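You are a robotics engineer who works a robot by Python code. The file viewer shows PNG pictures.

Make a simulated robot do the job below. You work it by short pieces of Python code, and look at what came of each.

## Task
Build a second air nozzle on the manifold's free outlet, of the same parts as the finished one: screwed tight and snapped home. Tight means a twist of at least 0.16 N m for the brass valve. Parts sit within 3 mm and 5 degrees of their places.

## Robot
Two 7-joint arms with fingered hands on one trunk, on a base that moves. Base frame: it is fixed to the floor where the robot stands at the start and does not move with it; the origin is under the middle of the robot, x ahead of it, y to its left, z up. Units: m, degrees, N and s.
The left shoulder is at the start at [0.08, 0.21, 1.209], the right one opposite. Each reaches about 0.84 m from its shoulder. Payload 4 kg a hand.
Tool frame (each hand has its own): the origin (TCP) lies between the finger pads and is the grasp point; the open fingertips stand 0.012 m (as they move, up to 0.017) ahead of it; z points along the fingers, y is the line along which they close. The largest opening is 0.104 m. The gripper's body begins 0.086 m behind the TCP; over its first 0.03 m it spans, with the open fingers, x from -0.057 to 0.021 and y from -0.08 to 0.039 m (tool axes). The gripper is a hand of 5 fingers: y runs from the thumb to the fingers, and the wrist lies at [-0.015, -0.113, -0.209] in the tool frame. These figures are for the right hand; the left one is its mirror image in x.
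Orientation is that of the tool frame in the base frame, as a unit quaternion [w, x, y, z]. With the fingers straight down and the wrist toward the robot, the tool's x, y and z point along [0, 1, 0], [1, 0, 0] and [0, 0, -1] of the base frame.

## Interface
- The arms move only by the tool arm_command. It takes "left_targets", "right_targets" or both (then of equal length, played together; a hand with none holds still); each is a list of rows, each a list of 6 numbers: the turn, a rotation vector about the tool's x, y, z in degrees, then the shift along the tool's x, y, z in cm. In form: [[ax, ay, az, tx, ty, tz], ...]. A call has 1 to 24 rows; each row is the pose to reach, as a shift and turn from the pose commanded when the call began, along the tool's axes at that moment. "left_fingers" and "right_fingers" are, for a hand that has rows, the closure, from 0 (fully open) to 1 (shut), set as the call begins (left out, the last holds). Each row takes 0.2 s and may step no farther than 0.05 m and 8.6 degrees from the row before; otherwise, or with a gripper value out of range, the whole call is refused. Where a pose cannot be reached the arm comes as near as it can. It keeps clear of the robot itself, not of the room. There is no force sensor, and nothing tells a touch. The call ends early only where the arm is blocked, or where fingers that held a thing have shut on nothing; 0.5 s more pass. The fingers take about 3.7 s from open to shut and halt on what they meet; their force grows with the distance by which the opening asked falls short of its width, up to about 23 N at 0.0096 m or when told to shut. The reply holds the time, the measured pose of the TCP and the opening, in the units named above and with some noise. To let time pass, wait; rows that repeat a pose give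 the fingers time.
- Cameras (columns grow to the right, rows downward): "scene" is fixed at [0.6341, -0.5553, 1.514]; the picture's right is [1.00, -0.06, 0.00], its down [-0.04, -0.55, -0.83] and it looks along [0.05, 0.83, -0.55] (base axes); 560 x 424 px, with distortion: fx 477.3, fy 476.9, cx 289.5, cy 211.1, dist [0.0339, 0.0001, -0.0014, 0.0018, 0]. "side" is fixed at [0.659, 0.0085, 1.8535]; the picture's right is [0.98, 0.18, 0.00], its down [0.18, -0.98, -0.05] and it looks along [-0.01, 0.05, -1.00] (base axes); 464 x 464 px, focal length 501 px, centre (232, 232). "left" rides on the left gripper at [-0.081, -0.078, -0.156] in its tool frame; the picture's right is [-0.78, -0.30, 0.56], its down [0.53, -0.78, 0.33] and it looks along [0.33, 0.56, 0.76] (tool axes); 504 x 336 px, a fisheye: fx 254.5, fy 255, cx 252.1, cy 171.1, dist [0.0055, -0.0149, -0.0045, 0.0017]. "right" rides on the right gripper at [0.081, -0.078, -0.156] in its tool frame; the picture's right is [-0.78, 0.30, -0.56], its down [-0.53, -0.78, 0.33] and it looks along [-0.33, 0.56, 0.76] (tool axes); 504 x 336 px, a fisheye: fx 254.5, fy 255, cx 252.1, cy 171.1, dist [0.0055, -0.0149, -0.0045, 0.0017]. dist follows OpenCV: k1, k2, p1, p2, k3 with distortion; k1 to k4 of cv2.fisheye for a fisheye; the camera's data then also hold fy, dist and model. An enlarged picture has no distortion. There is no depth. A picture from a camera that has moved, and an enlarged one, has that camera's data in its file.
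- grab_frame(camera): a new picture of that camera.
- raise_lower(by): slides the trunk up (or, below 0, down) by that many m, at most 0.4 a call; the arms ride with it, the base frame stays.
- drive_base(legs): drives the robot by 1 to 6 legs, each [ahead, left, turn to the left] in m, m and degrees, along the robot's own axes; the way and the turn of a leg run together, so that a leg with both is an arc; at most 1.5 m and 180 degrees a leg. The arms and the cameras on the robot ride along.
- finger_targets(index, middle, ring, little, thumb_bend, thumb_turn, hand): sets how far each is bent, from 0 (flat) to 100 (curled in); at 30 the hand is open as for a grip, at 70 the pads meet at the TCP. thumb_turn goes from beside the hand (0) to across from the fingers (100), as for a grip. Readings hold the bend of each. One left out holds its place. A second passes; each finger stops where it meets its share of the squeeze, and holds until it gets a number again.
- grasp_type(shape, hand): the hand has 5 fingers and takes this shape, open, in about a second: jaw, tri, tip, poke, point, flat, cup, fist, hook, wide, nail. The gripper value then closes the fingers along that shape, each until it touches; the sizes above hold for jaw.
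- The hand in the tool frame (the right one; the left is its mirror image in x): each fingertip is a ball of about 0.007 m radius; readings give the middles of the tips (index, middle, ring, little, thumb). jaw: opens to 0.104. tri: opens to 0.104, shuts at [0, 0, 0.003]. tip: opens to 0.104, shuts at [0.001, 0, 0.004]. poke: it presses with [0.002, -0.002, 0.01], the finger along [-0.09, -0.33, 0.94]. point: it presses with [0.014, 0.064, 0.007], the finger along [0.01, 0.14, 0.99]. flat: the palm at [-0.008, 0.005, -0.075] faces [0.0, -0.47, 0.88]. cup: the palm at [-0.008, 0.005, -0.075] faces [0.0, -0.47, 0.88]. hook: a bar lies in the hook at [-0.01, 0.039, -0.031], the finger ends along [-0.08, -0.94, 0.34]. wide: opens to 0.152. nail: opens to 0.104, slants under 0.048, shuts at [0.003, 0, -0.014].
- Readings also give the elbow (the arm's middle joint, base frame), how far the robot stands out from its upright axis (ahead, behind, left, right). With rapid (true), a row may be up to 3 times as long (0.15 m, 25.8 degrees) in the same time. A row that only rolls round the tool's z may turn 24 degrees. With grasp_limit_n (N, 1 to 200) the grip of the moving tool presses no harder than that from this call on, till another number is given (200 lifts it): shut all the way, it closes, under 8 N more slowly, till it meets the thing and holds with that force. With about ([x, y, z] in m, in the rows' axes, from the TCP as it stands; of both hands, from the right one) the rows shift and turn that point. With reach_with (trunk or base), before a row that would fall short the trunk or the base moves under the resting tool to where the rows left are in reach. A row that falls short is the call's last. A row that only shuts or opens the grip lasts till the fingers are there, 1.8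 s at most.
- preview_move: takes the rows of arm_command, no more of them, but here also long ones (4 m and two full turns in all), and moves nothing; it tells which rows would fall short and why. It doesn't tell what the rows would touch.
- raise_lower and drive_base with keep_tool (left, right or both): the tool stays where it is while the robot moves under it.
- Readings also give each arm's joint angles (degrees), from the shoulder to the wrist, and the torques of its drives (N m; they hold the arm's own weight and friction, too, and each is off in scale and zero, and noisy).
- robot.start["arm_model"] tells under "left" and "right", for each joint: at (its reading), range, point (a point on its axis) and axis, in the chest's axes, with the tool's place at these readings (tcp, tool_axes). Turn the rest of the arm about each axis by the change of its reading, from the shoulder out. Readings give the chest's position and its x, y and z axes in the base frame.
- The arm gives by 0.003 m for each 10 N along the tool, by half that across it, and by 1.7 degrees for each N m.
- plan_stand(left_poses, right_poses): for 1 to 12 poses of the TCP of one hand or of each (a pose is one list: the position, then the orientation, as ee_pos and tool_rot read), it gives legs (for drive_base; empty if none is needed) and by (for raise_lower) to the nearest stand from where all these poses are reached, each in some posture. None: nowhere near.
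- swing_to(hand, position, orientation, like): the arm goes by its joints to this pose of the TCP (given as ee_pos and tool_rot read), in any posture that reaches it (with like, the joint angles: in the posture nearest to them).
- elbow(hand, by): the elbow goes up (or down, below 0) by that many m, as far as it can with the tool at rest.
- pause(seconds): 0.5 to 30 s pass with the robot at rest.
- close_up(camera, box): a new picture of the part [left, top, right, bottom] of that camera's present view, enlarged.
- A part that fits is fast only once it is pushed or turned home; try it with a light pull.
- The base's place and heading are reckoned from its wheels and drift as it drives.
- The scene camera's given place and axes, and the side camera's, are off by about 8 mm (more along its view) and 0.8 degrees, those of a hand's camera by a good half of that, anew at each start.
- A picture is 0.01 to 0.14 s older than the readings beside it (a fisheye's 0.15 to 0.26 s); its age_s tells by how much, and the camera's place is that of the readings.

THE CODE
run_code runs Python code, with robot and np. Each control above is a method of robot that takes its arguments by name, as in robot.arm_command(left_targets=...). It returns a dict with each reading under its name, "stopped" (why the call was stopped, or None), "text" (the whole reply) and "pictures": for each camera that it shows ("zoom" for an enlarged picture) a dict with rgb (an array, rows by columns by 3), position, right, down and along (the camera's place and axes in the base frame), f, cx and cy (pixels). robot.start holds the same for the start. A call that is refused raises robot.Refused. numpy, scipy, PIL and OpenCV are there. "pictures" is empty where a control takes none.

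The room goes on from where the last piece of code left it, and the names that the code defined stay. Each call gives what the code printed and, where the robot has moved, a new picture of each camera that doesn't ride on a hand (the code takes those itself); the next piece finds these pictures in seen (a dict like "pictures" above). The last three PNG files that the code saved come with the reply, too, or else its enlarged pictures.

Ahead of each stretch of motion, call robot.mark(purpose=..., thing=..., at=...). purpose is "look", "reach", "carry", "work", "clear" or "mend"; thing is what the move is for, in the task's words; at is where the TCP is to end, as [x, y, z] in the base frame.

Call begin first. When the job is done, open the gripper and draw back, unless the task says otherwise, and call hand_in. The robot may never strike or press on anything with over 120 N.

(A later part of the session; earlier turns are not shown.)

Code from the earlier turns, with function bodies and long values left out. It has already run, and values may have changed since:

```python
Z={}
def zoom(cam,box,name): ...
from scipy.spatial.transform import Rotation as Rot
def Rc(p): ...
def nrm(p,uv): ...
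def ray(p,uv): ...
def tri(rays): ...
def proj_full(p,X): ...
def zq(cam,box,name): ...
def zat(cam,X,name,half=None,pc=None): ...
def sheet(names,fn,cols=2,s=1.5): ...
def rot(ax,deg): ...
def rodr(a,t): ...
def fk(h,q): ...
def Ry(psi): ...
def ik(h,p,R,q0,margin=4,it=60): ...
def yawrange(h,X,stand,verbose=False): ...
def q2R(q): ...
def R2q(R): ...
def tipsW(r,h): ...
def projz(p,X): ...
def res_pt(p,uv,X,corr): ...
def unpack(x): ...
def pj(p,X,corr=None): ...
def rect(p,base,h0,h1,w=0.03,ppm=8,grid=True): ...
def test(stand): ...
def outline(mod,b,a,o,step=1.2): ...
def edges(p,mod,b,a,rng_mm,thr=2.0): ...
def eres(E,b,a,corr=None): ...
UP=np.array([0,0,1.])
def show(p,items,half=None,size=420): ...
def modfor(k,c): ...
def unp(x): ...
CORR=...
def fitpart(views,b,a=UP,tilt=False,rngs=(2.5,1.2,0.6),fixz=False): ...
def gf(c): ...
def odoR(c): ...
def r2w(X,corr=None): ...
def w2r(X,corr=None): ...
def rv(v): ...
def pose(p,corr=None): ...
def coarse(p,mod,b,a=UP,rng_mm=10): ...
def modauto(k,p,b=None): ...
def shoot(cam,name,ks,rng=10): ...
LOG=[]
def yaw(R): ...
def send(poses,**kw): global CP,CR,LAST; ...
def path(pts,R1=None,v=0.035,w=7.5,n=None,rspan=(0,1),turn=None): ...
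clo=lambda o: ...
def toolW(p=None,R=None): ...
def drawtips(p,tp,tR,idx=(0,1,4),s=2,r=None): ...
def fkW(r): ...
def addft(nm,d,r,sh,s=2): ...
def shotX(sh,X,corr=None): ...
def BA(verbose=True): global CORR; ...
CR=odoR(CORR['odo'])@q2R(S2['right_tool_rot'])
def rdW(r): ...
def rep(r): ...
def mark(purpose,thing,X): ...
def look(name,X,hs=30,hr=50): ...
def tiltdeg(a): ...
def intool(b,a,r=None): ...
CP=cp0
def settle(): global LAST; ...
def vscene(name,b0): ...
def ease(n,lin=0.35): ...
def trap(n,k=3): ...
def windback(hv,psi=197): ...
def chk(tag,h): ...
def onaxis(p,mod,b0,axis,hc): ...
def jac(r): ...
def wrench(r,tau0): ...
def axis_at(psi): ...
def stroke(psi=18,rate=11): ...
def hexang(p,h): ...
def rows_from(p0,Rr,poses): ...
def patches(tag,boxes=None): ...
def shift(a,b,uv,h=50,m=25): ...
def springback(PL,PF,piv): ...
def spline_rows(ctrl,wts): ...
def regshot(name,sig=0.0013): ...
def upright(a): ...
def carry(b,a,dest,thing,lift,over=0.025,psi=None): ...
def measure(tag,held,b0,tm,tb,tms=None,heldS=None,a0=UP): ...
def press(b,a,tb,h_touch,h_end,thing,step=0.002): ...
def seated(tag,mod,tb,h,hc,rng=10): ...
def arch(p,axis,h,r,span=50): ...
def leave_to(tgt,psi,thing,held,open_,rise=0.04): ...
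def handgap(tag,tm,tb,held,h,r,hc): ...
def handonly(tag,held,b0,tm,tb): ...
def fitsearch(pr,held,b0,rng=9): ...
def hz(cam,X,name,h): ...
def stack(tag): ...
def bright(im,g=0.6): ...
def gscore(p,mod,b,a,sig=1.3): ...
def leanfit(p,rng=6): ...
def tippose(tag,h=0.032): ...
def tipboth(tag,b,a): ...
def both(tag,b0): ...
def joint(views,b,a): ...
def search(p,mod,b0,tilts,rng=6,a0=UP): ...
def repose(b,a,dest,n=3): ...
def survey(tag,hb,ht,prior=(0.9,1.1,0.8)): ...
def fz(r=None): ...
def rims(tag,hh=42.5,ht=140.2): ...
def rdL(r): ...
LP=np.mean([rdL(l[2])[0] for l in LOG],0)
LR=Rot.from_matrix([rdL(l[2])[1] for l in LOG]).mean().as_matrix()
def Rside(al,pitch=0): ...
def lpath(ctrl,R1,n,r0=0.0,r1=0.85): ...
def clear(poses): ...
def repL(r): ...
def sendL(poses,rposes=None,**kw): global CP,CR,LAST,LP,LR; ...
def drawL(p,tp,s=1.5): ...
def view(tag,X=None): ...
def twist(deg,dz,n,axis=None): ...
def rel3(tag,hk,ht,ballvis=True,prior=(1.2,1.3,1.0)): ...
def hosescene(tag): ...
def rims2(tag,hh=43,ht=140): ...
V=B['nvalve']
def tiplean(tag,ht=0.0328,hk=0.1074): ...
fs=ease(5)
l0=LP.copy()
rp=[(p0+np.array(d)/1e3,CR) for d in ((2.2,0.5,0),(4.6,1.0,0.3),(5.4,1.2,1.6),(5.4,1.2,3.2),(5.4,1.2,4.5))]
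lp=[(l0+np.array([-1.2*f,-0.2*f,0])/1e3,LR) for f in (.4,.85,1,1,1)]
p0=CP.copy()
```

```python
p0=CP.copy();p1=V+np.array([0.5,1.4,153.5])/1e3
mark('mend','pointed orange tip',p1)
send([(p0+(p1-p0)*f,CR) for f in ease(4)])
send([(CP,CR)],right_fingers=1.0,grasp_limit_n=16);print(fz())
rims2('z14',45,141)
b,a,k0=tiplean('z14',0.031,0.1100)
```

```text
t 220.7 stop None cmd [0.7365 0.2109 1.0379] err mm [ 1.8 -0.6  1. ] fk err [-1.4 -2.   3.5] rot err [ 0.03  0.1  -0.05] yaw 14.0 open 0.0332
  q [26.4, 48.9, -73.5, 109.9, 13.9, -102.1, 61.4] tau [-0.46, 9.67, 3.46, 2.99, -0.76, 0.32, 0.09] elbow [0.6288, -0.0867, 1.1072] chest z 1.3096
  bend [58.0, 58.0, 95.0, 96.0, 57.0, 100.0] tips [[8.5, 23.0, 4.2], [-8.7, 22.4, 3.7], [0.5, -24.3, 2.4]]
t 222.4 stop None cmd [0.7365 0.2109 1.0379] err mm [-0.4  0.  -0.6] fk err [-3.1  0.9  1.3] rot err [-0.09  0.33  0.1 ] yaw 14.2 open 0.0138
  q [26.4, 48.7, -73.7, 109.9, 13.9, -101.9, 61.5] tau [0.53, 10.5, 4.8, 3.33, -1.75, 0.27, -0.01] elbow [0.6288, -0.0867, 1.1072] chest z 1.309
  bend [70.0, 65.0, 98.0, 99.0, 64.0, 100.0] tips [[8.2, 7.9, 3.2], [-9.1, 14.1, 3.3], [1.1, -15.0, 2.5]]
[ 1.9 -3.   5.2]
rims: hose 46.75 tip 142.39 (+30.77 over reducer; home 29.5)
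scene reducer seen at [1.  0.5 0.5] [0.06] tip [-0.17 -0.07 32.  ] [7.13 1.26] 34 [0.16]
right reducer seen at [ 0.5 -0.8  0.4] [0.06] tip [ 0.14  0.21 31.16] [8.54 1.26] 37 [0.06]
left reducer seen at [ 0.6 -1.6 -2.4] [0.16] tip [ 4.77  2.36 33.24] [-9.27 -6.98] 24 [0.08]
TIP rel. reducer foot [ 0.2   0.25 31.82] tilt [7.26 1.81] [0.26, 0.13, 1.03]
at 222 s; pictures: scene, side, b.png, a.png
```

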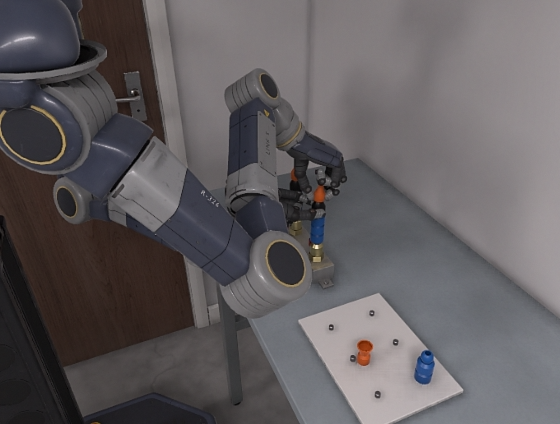

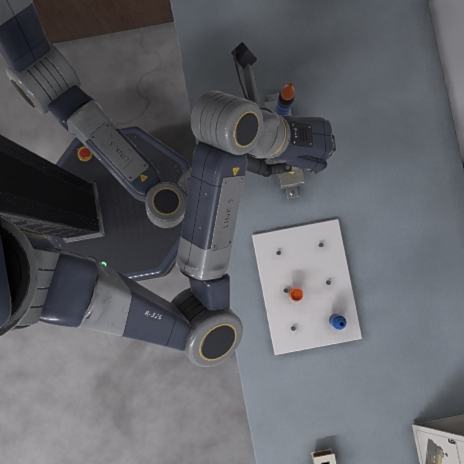

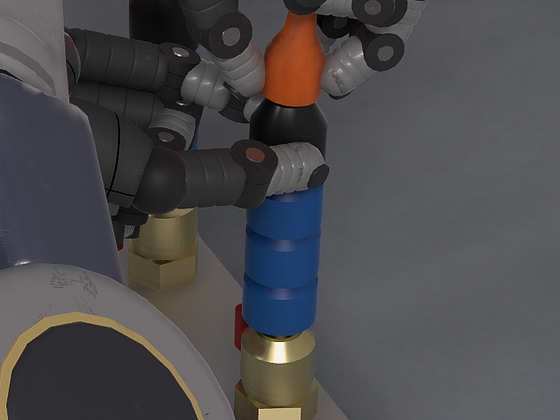

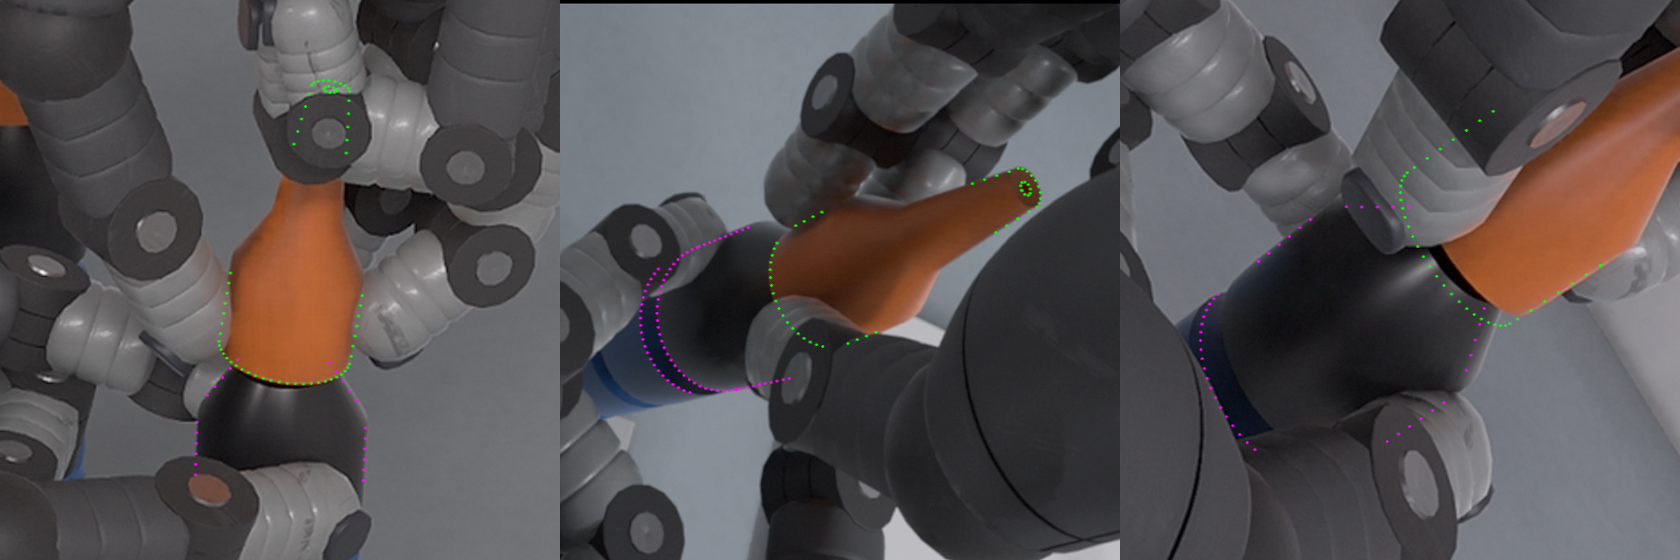

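```python
print([j['range'] for j in (robot.start['arm_model']['right']['joints'] if isinstance(robot.start['arm_model']['right'],dict) and 'joints' in robot.start['arm_model']['right'] else [])] or robot.start['arm_model']['right'])
def swivel(c,a,tw,shift,n):
    v=Rot.from_matrix(upright(a)).as_rotvec();c0=CP.copy();r0=CR.copy();out=[]
    for f in ease(n):
        D=rot(UP,tw*f)@rv(v*f);out.append((c+D@(c0-c)+np.array(shift)*f,D@r0))
    return out
cb=V+np.array([1.3,0.5,46.75+64.87+34.2])/1e3
a6=np.array([np.tan(np.radians(5.0)),np.tan(np.radians(1.2)),1])
ps=swivel(cb,a6,14,[-0.0012,0.0003,-0.0028],6)
print(ps[-1][0]-V,robot.preview_move(right_targets=rows_from(CP,CR,ps))['text'])
```

```text
{'at': [-23.9, 82.75, 34.01, 87.42, -42.23, -115.56, -29.95], 'range': [[-107.0, 107.0], [-66.0, 124.0], [-147.0, 147.0], [2.0, 147.0], [-164.0, 164.0], [-115.0, 115.0], [-172.0, 172.0]], 'point': [[0.076, -0.211, 0.0702], [0.0762, -0.211, 0.0002], [0.1579, -0.1748, -0.0109], [0.342, -0.0809, -0.0532], [0.3588, -0.1327, 0.0284], [0.4322, -0.2247, 0.195], [0.4747, -0.2247, 0.1393]], 'axis': [[0.0031, 0.0008, -1.0], [0.4052, -0.9142, 0.0006], [0.9073, 0.402, -0.1231], [0.273, -0.786, -0.5546], [0.3603, -0.451, 0.8166], [-0.3973, -0.8662, -0.3031], [0.606, 0.0004, -0.7955]], 'slides': [False, False, False, False, False, False, False], 'tcp': [0.5468, -0.2096, -0.0137], 'tool_axes': [[0.0002, 1.0, 0.0006], [1.0, -0.0002, 0.0053], [0.0053, 0.0006, -1.0]], 'ax': array([[ 0.0031,  0.0008, -1.    ],
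       [ 0.4052, -0.9142,  0.0006],
       [ 0.9073,  0.402 , -0.1231],
       [ 0.273 , -0.786 , -0.5546],
       [ 0.3603, -0.451 ,  0.8166],
       [-0.3973, -0.8662, -0.3031],
       [ 0.606 ,  0.0004, -0.7955]]), 'pt': array([[ 0.076 , -0.211 ,  0.0702],
       [ 0.0762, -0.211 ,  0.0002],
       [ 0.1579, -0.1748, -0.0109],
       [ 0.342 , -0.0809, -0.0532],
       [ 0.3588, -0.1327,  0.0284],
       [ 0.4322, -0.2247,  0.195 ],
       [ 0.4747, -0.2247,  0.1393]])}
[-0.0015  0.0012  0.1506] every row is in reach
right fingertips at the last pose, as now bent (base frame): [[0.735, 0.225, 1.034], [0.748, 0.213, 1.036], [0.729, 0.187, 1.096], [0.732, 0.177, 1.102], [0.718, 0.208, 1.033]]
at 222 s; pictures: scene, side
```

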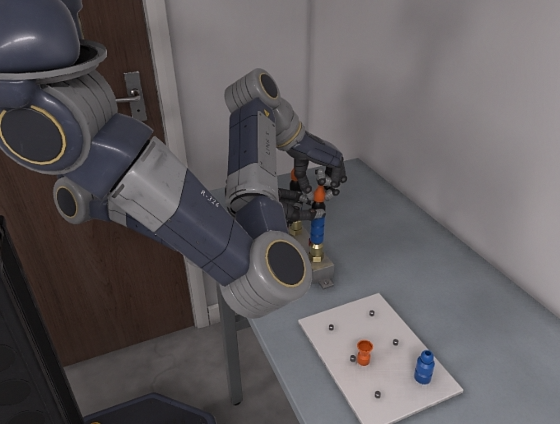

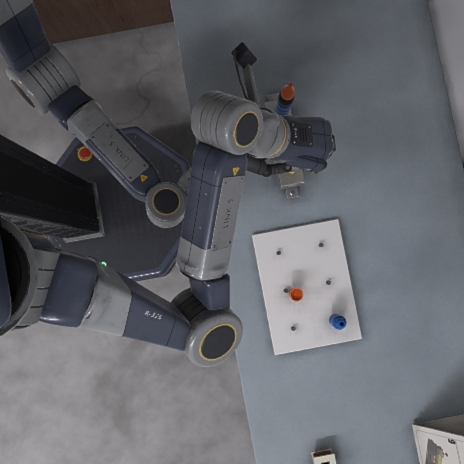

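```python
a6=np.array([np.tan(np.radians(3.0)),np.tan(np.radians(1.0)),1])
ps=swivel(cb,a6,14,[-0.0010,0.0003,-0.0028],6)
mark('mend','pointed orange tip',ps[-1][0]);send(ps);print(fz())
h,_=rims2('z15',46,141)
b,a,k0=rel3('z15',(h+64.87)/1e3,0.031,ballvis=False)
```

```text
t 223.9 stop None cmd [0.735  0.2107 1.0351] err mm [ 1.5 -0.5  1.9] fk err [-1.7 -1.7  2.7] rot err [-0.06  0.13 -0.27] yaw 27.8 open 0.012
  q [36.1, 47.4, -79.3, 114.4, 16.3, -89.9, 50.0] tau [0.51, 8.79, 4.15, 3.12, -1.22, 0.55, -0.11] elbow [0.6119, -0.1261, 1.1033] chest z 1.3092
  bend [70.0, 65.0, 100.0, 100.0, 64.0, 100.0] tips [[8.8, 8.1, 2.3], [-9.3, 14.5, 4.0], [2.2, -14.7, 2.6]]
[ 1.3 -1.4  2.1]
rims: hose 44.78 tip 140.78 (+31.13 over reducer; home 29.5)
scene reducer seen at [ 0.6  0.2 -0.5] [0.12] tip [ 0.13  0.1  31.66] [ 2.34 -2.15] 49 [0.09]
right reducer seen at [ 0.1 -1.2  0.2] [0.08] tip [ 0.08 -0.58 30.63] [ 3.55 -1.58] 43 [0.09]
left reducer seen at [ 1.8 -2.7 -2.1] [0.09] tip [-0.59 -0.6  31.99] [ 2.7  -1.39] 55 [0.08]
TIP rel. reducer foot [-0.02 -0.32 31.7 ] tilt [ 2.33 -1.52] [0.14, 0.16, 0.09]
at 224 s; pictures: scene, side, b.png, a.png
```

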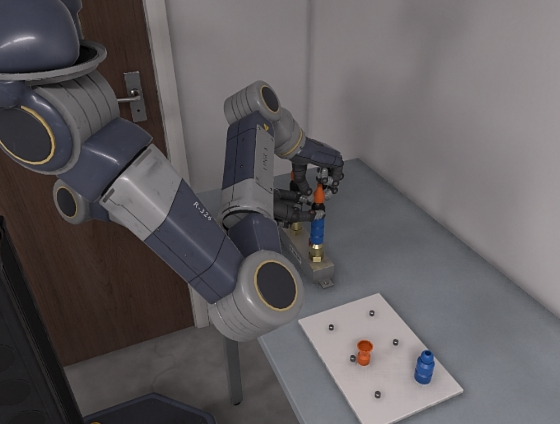

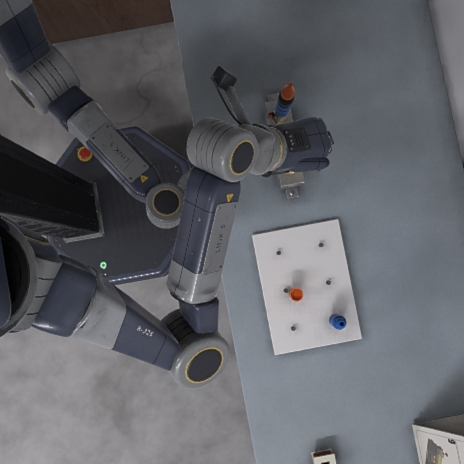

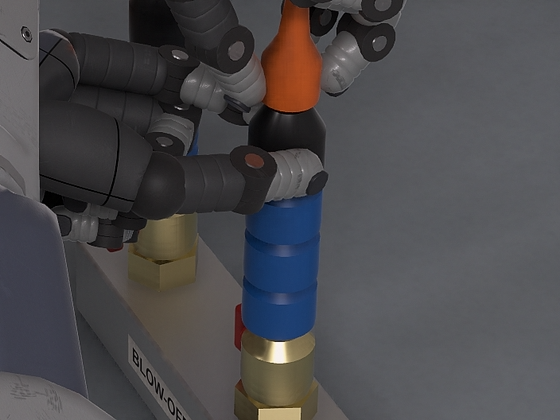

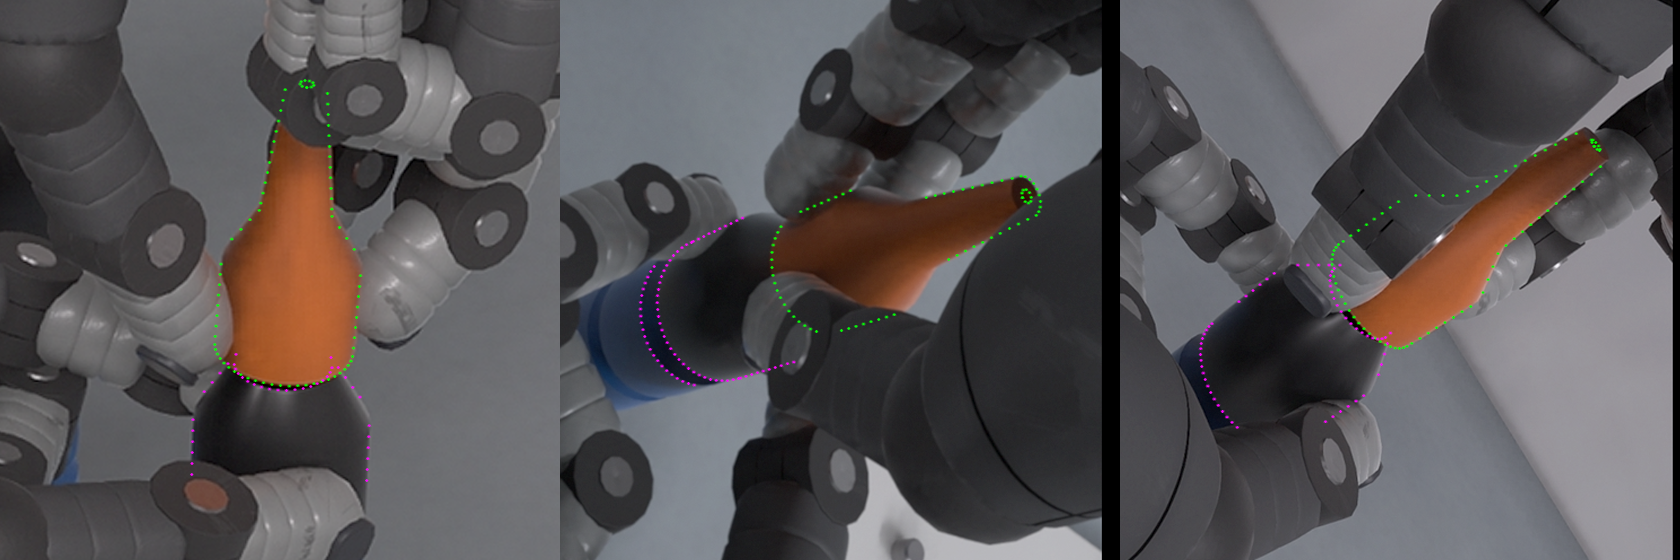

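```python
cb=V+np.array([0.6,0.1,44.78+64.87+34.2])/1e3
a6=np.array([np.tan(np.radians(1.6)),np.tan(np.radians(-1.3)),1]);v=Rot.from_matrix(upright(a6)).as_rotvec()
c0=CP.copy();r0=CR.copy();l0=LP.copy();rp=[];lp=[]
for f,tw,dz,dl in ((.4,-1,1.8,1.2),(.8,-2.5,4,2.4),(1,-4.5,6.2,3.0),(1,-7,8,3.2),(1,-10,9.2,3.3),(1,-13,10,3.3),(1,-15,10.5,3.3)):
    D=rot(UP,tw)@rv(v*f);rp.append((cb+D@(c0-cb)+np.array([-0.8*f,0,-dz])/1e3,D@r0));lp.append((l0+np.array([-0.4*f,0,-dl])/1e3,LR))
mark('work','pointed orange tip',rp[-1][0])
sendL(lp,rposes=rp,right_fingers=1.0,grasp_limit_n=21);print(fz())
h,_=rims2('z16',42.5,137)
b,a,k0=rel3('z16',(h+64.87)/1e3,0.030,ballvis=False)
```

```text
L t 225.5 stop None cmd [0.7336 0.2095 1.0001] err mm [-0.5 -0.5  2.4] rot err [ 0.18  0.44 -0.03] open 0.0192
  q [91.6, -21.1, -146.3, 70.3, -92.1, -79.0, 172.2] tau [-0.14, -5.27, -1.11, 4.6, -0.69, -0.73, 0.18] elbow [0.2872, 0.2562, 1.0238] tips [[-2.0, 13.9, 2.8], [10.0, -1.6, -59.7], [26.1, -3.7, -66.1], [37.3, -5.2, -71.5], [-2.0, -20.5, 2.7]]
t 225.5 stop None cmd [0.7344 0.2113 1.0245] err mm [-1.5  2.9  5.8] fk err [-4.1  0.5  7.1] rot err [ 0.02 -0.09  0.55] yaw 13.8 open 0.0121
  q [26.4, 46.9, -78.0, 110.9, 6.9, -101.5, 63.5] tau [1.82, 7.63, 2.34, -0.11, -0.49, -1.28, -0.11] elbow [0.6216, -0.0896, 1.0987] chest z 1.3082
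  bend [71.0, 65.0, 100.0, 100.0, 64.0, 100.0] tips [[7.4, 4.7, 1.5], [-9.9, 14.3, 4.2], [-2.5, -12.6, 2.1]]
[ 2.3 -6.4 -7.1]
rims: hose 42.45 tip 137.96 (+30.64 over reducer; home 29.5)
scene reducer seen at [ 0.1 -0.1 -0.5] [0.2] tip [-0.27 -0.54 31.33] [1.7  1.42] 45 [0.08]
right reducer seen at [-0.9 -2.8 -0.2] [0.06] tip [ 0.1  -1.45 30.61] [-3.58  4.53] 33 [0.14]
left reducer seen at [ 1.  -1.4 -1.2] [0.06] tip [ 0.25 -0.29 31.75] [-1.85 -2.61] 53 [0.09]
TIP rel. reducer foot [-0.39 -0.64 31.46] tilt [ 1.84 -0.11] [0.15, 0.35, 0.14]
at 225 s; pictures: scene, side, b.png, a.png
```

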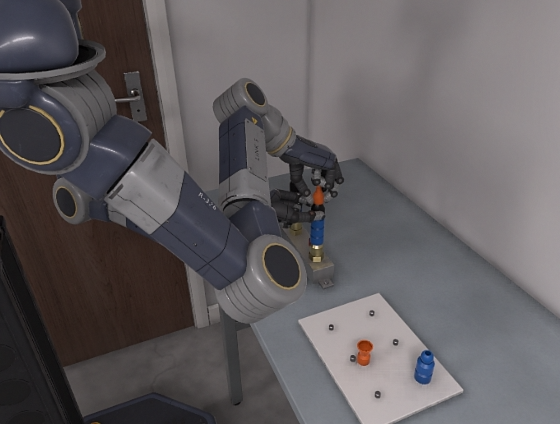

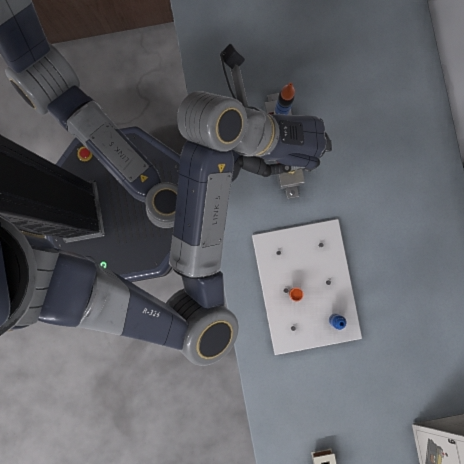

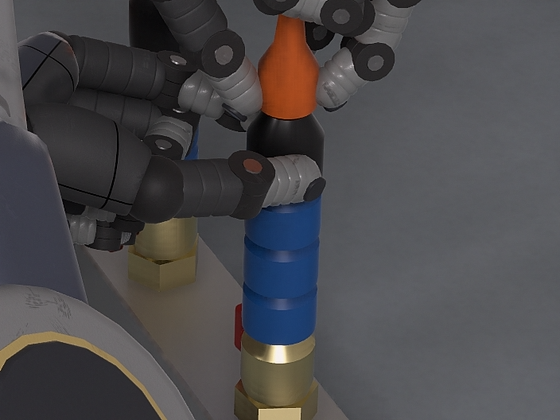

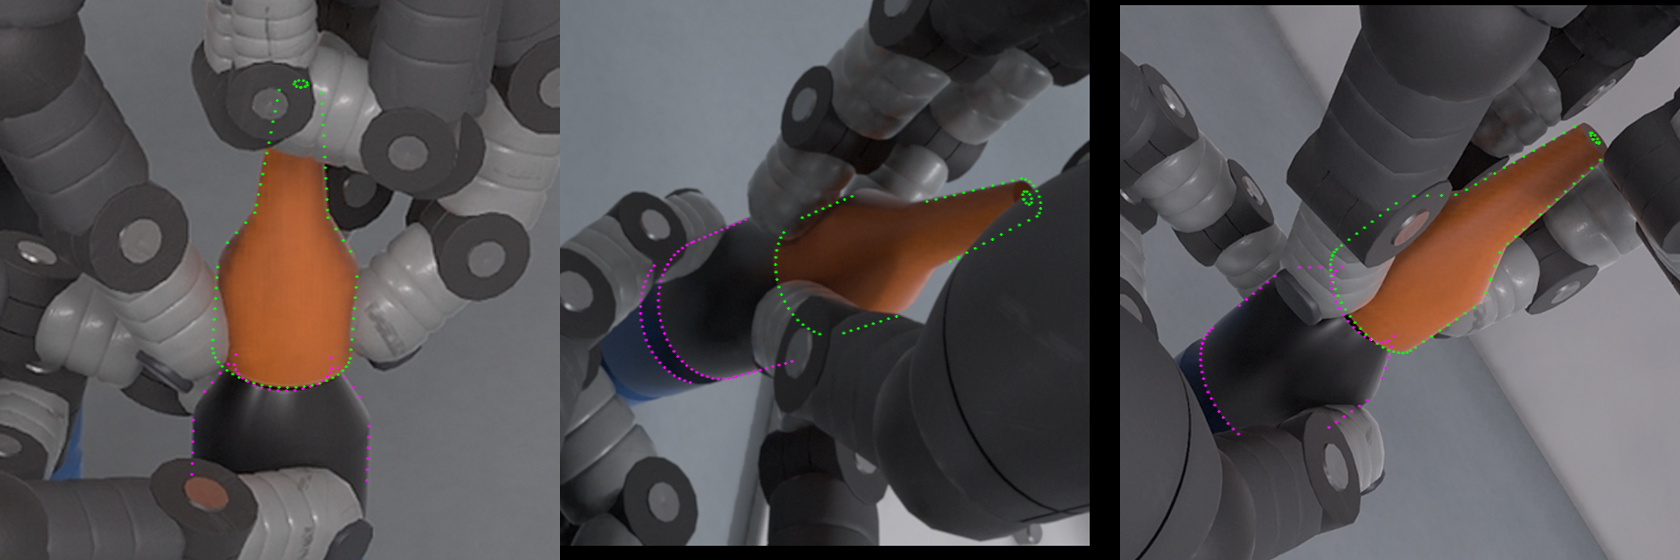

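```python
RG=LOG[77][1];p0=CP.copy();r0=CR.copy();p1=V+np.array([-1.2,-1.1,153.0])/1e3
v=Rot.from_matrix(RG@r0.T).as_rotvec();pa=p0+np.array([-0.8,2.0,4.2])/1e3
ps=[(pa,r0),(pa+[0,0,0.0008],r0)]+[(pa+[0,0,0.0008]+(p1-pa-[0,0,0.0008])*f,rv(v*f)@r0) for f in ease(4)]
mark('mend','pointed orange tip',p1);send(ps,right_fingers=clo(0.029));print(fz())
h,_=rims2('z17',42.5,137)
b,a,k0=rel3('z17',(h+64.87)/1e3,0.030,ballvis=False)
```

```text
t 227.1 stop None cmd [0.7348 0.2084 1.0374] err mm [ 2.4 -1.2  1. ] fk err [-1.9 -2.2  2. ] rot err [-0.29  0.06 -0.06] yaw 14.0 open 0.0281
  q [26.6, 47.9, -73.3, 110.6, 13.0, -102.7, 60.7] tau [-0.48, 9.02, 3.36, 2.93, -0.79, 0.39, 0.06] elbow [0.6265, -0.0904, 1.1053] chest z 1.3084
  bend [59.0, 59.0, 95.0, 96.0, 59.0, 100.0] tips [[8.2, 21.6, 4.5], [-8.4, 21.9, 4.1], [-1.1, -22.4, 2.7]]
[ 0.  -0.9  0.8]
rims: hose 41.14 tip 137.05 (+31.04 over reducer; home 29.5)
scene reducer seen at [-1.4  0.3 -0.5] [0.12] tip [-0.3   0.8  30.67] [-0.13  1.19] 66 [0.06]
right reducer seen at [-2.  -1.8 -1.5] [0.1] tip [-0.06  0.3  30.29] [ 0.9  -2.04] 72 [0.06]
left reducer seen at [ 0.1 -0.9 -1.7] [0.1] tip [ 0.06  0.02 31.  ] [1.73 0.29] 49 [0.1]
TIP rel. reducer foot [-0.37  0.15 31.42] tilt [-0.03 -1.01] [0.11, 0.15, 0.25]
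at 227 s; pictures: scene, side, b.png, a.png
```

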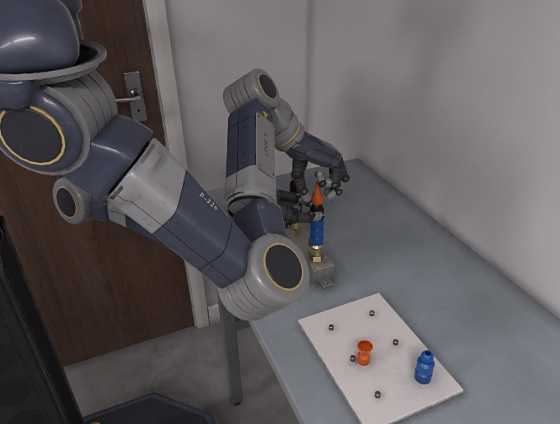

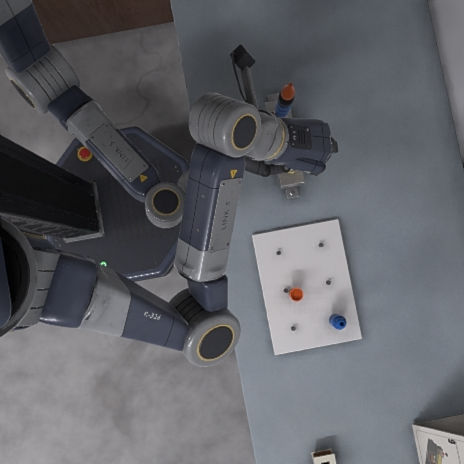

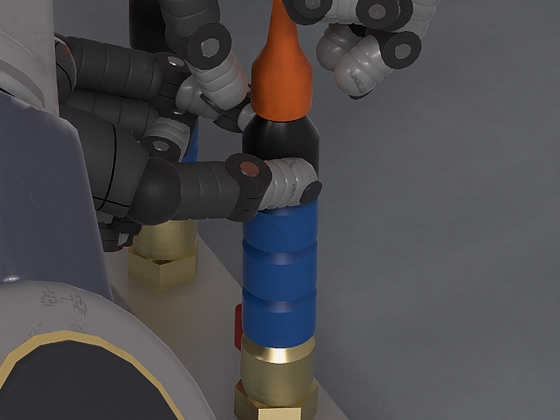

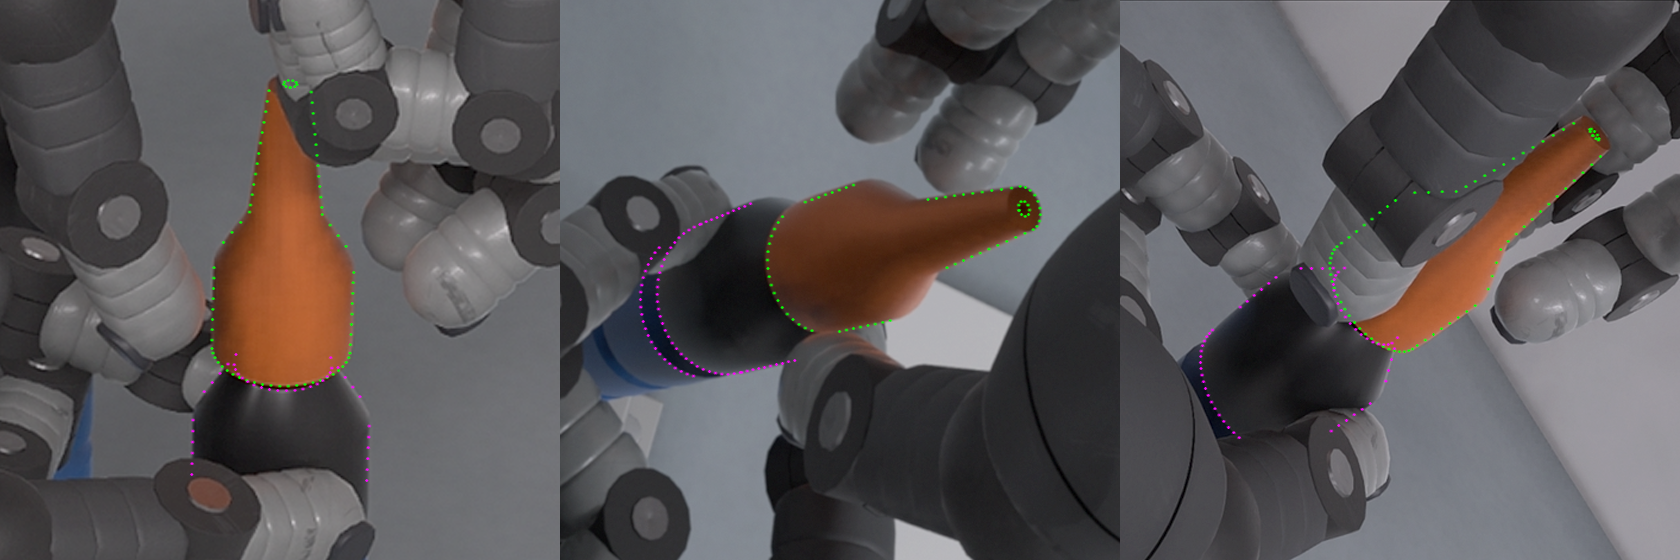

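```python
def intool(p,X):
    o,R=pose(p);Xc=R.T@(X-o)
    Rt=np.array([[-0.78,0.30,-0.56],[-0.53,-0.78,0.33],[-0.33,0.56,0.76]]).T;u,_,vt=np.linalg.svd(Rt);Rt=u@vt
    c=CORR['right'];return ((np.array([0.081,-0.078,-0.156])+Rt@c[:3]+Rt@rv(c[3:])@Xc)*1e3).round(2)
def ax(tx,ty):
    a=np.array([np.tan(np.radians(tx)),np.tan(np.radians(ty)),1]);return a/np.linalg.norm(a)
print('ref z2',intool(Z['z2r'],V+np.array([0,-0.49,108.6+38.21])/1e3+0.007*ax(-.31,-1)))
print('ref z3',intool(Z['z3r'],V+np.array([0.11,0,108.4+34.8])/1e3+0.007*ax(.32,-.45)))
print('ref z4',intool(Z['z4r'],V+np.array([0,-0.12,108.0+33.62])/1e3+0.007*ax(.42,-.89)))
print('z16',intool(Z['z16r'],V+np.array([-0.39,-0.64,42.45+64.87+31.46])/1e3+0.007*ax(1.84,-.11)))
print('now',intool(Z['z17r'],b+0.012*a))
```

```text
ref z2 [-1.36 -2.24  6.51]
ref z3 [-1.21 -2.34  5.6 ]
ref z4 [-0.81 -2.71  4.26]
z16 [-7.17 -1.11  2.7 ]
now [-0.64 -2.15  7.72]
at 227 s; pictures: none, as the robot has not moved
```

```python
p0=CP.copy()
mark('mend','pointed orange tip',p0+[0,0,-0.003])
send([(p0+[0,0,-0.002],CR),(p0+[0,0,-0.003],CR)]+[(p0+[0,0,-0.003],CR)]*3,right_fingers=1.0,grasp_limit_n=19);print(fz())
p0=CP.copy()
rp=[(p0+np.array(d)/1e3,CR) for d in ((0,0,0),(0,0,0),(0.3,0,0.5),(0.9,-0.2,2.5),(1.4,-0.3,5),(1.5,-0.3,6.5))]
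mark('mend','blue hose',rp[-1][0])
sendL([(LP,LR)]*len(rp),rposes=rp,left_fingers=clo(0.046));print(fz())
h,_=rims2('z18',47.5,143)
b,a,k0=rel3('z18',(h+64.87)/1e3,0.031,ballvis=False)
print('in tool',intool(Z['z18r'],b+0.007*a))
```

```text
t 228.6 stop None cmd [0.7348 0.2084 1.0344] err mm [0.6 0.  1. ] fk err [-1.7 -1.8  1.9] rot err [-0.29  0.06 -0.06] yaw 14.0 open 0.0116
  q [26.8, 47.5, -73.7, 110.4, 12.6, -102.2, 60.7] tau [-0.01, 8.93, 3.57, 3.1, -0.85, 0.56, 0.08] elbow [0.6244, -0.0865, 1.1019] chest z 1.3084
  bend [67.0, 68.0, 98.0, 100.0, 63.0, 100.0] tips [[9.1, 10.7, 3.8], [-8.8, 10.5, 4.6], [0.3, -16.9, 2.5]]
[ 0.4 -0.5  1.1]
L t 231.2 stop None cmd [0.7336 0.2095 1.0001] err mm [-1.8  0.1  2.1] rot err [ 0.09  0.52 -0.1 ] open 0.0469
  q [91.4, -20.9, -146.3, 70.7, -91.8, -79.2, 172.2] tau [-0.24, -6.42, -2.41, 4.96, -1.09, 0.09, 0.15] elbow [0.285, 0.2589, 1.0228] tips [[-1.6, 29.0, 4.0], [8.8, -4.5, -47.1], [25.5, -7.1, -54.7], [36.4, -7.5, -61.9], [-0.1, -30.9, 2.9]]
t 231.2 stop None cmd [0.7363 0.2081 1.0409] err mm [0.3 0.2 1.6] fk err [-1.3 -1.8  2.4] rot err [-0.29  0.06 -0.06] yaw 14.0 open 0.0107
  q [26.3, 48.4, -72.5, 110.5, 13.5, -103.0, 60.3] tau [-0.18, 9.2, 3.61, 2.79, -0.77, 0.4, 0.03] elbow [0.6263, -0.0896, 1.1064] chest z 1.3084
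  bend [67.0, 68.0, 100.0, 100.0, 63.0, 100.0] tips [[9.1, 10.7, 3.8], [-8.5, 10.1, 3.6], [0.7, -15.7, 3.0]]
[ 0.2 -1.   0.7]
rims: hose 48.03 tip 144.29 (+31.39 over reducer; home 29.5)
scene reducer seen at [-0.4  0.6 -0.2] [0.17] tip [ 0.25  1.08 30.66] [ 0.67 -0.87] 46 [0.08]
right reducer seen at [-0.5 -0.6 -0.5] [0.05] tip [-0.12  0.33 31.24] [ 0.57 -1.38] 61 [0.05]
left reducer seen at [ 0.  -0.7 -1.2] [0.07] tip [ 0.41  0.3  31.22] [-1.85 -3.12] 49 [0.07]
TIP rel. reducer foot [ 0.13  0.27 31.01] tilt [ 0.61 -1.64] [0.17, 0.06, 0.15]
in tool [ 0.66 -2.64  8.29]
at 231 s; pictures: scene, side, b.png, a.png
```

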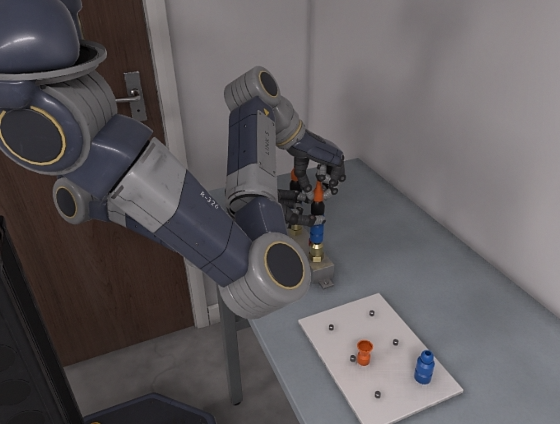

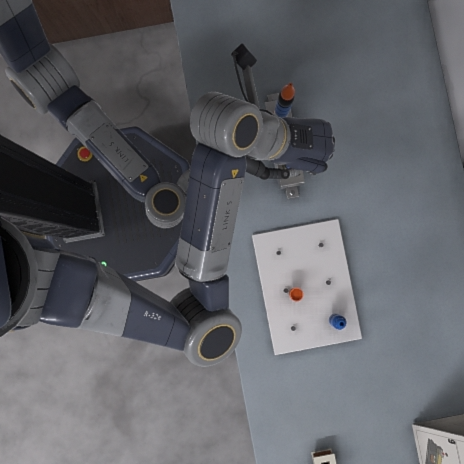

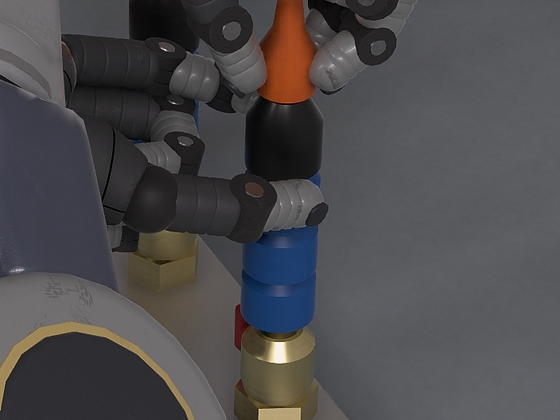

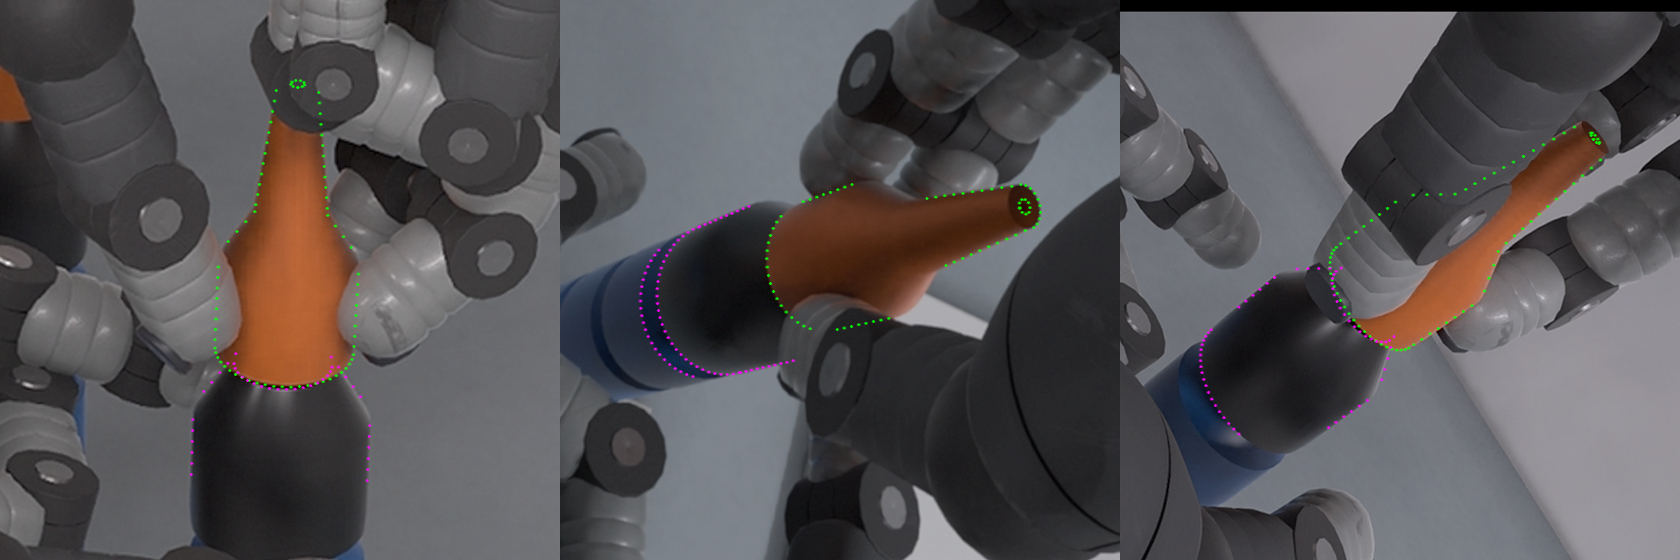

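```python
cb=b+0.003*a;v=Rot.from_matrix(upright(ax(0.3,-1.0))).as_rotvec();c0=CP.copy();r0=CR.copy();ps=[]
for f,dx,dy,dz in ((.5,.2,-.4,1.5),(1,.3,-.7,3.5),(1,.2,-.7,5.5),(1,0,-.7,7.5),(1,-.1,-.7,9.5),(1,-.3,-.7,11.3),(1,-.4,-.7,12.9),(1,-.5,-.7,14.2)):
    D=rv(v*f);ps.append((cb+D@(c0-cb)+np.array([dx,dy,-dz])/1e3,D@r0))
mark('work','pointed orange tip',ps[-1][0]);send(ps);print(fz())
h,_=rims2('z19',42.5,137.5)
b,a,k0=rel3('z19',(h+64.87)/1e3,0.030,ballvis=False)
print('in tool',intool(Z['z19r'],b+0.007*a))
```

```text
t 233.1 stop None cmd [0.7358 0.2075 1.0267] err mm [ 0.9 -0.5  6.3] fk err [-1.3 -2.4  8.5] rot err [ 0.29 -0.19 -0.22] yaw 13.9 open 0.0107
  q [27.2, 48.0, -75.0, 110.0, 12.2, -101.7, 61.3] tau [-0.15, 5.81, 1.41, 0.88, 0.49, -0.23, -0.07] elbow [0.6258, -0.0933, 1.1049] chest z 1.3095
  bend [67.0, 68.0, 100.0, 100.0, 63.0, 100.0] tips [[9.1, 10.7, 3.8], [-8.5, 10.1, 3.6], [-0.3, -16.0, 2.8]]
[-0.9 -1.2 -9. ]
rims: hose 42.5 tip 136.02 (+28.65 over reducer; home 29.5)
scene reducer seen at [-0.2 -0.6 -1.5] [0.08] tip [-0.22 -0.15 30.67] [1.43 0.16] 46 [0.08]
right reducer seen at [-1.2 -1.4 -1.2] [0.05] tip [ 0.19 -0.09 28.98] [ 1.6  -0.45] 63 [0.05]
left reducer seen at [ 0.9 -0.9 -1.7] [0.08] tip [-0.4  -0.35 30.49] [-1.7  -2.28] 45 [0.1]
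TIP rel. reducer foot [-0.05  0.12 29.71] tilt [ 1.21 -0.39] [0.33, 0.09, 0.24]
in tool [ 0.84 -2.47  7.15]
at 233 s; pictures: scene, side, b.png, a.png
```

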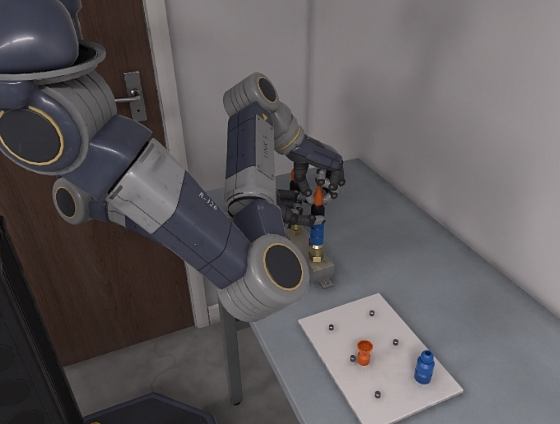

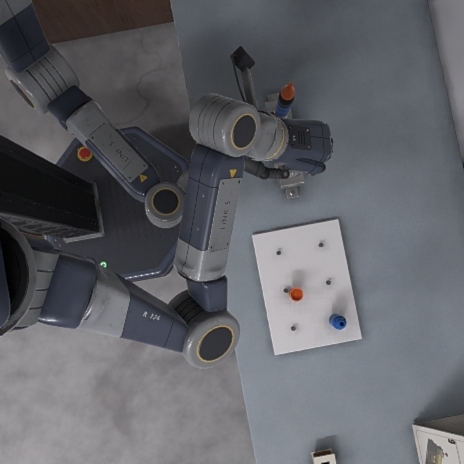

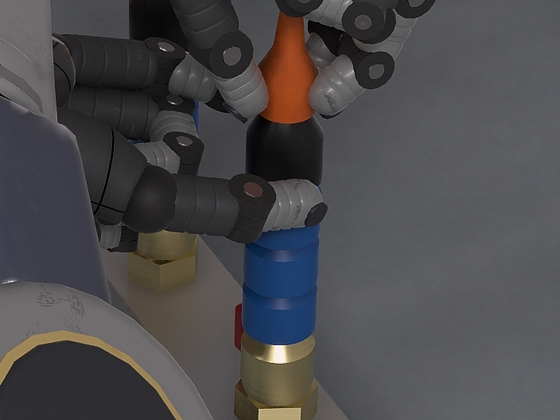

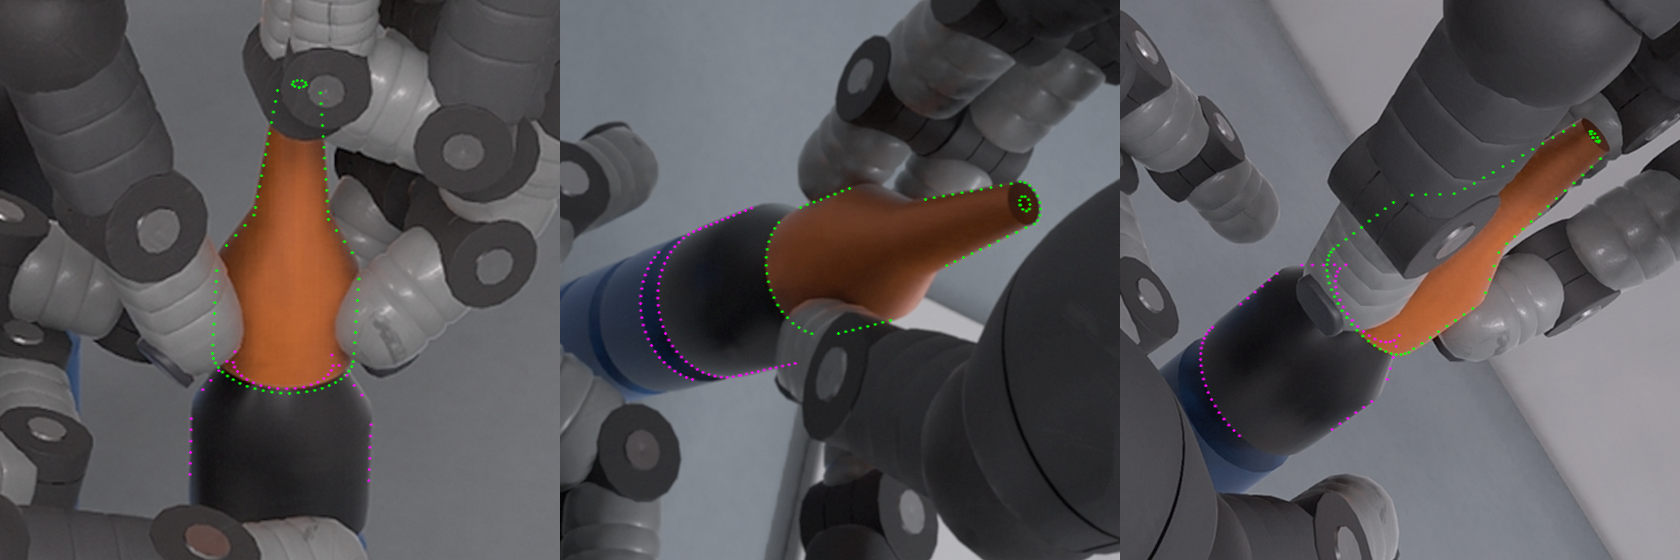

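```python
p0=CP.copy()
ps=[(p0+np.array(d)/1e3,CR) for d in ((0.3,0.1,2.0),(0.5,0.2,4.0),(0.6,0.25,5.4),(0.6,0.25,6.3))]
mark('work','pointed orange tip',ps[-1][0]);send(ps);print(fz())
h,_=rims2('z20',42.5,137.5)
b,a,k0=rel3('z20',(h+64.87)/1e3,0.030,ballvis=False)
print('in tool',intool(Z['z20r'],b+0.007*a))
```

```text
t 234.1 stop None cmd [0.7364 0.2078 1.033 ] err mm [-0.6  0.5  1.8] fk err [-2.7 -0.9  2.5] rot err [ 0.02  0.02 -0.23] yaw 13.9 open 0.0106
  q [26.4, 48.4, -74.3, 109.9, 12.8, -102.5, 61.2] tau [-0.19, 9.06, 3.76, 2.46, -0.68, 0.34, 0.04] elbow [0.6262, -0.09, 1.1057] chest z 1.3078
  bend [67.0, 68.0, 100.0, 100.0, 63.0, 100.0] tips [[9.1, 10.7, 3.8], [-8.5, 10.1, 3.6], [-0.3, -16.0, 2.8]]
[ 0.4 -1.  -0. ]
rims: hose 43.87 tip 137.83 (+29.09 over reducer; home 29.5)
scene reducer seen at [-1.  -0.6 -1.2] [0.14] tip [-0.32  0.58 30.34] [ 1.68 -0.92] 43 [0.09]
right reducer seen at [-0.9 -0.  -1.3] [0.05] tip [-0.04 -0.05 28.5 ] [ 2.04 -0.37] 60 [0.05]
left reducer seen at [-0.8 -1.9 -4.1] [0.19] tip [-0.71 -0.42 31.  ] [5.72 2.29] 42 [0.15]
TIP rel. reducer foot [-0.34  0.16 30.55] tilt [ 1.79 -0.22] [0.11, 0.41, 0.37]
in tool [ 0.73 -2.39  6.45]
at 234 s; pictures: scene, side, b.png, a.png
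```

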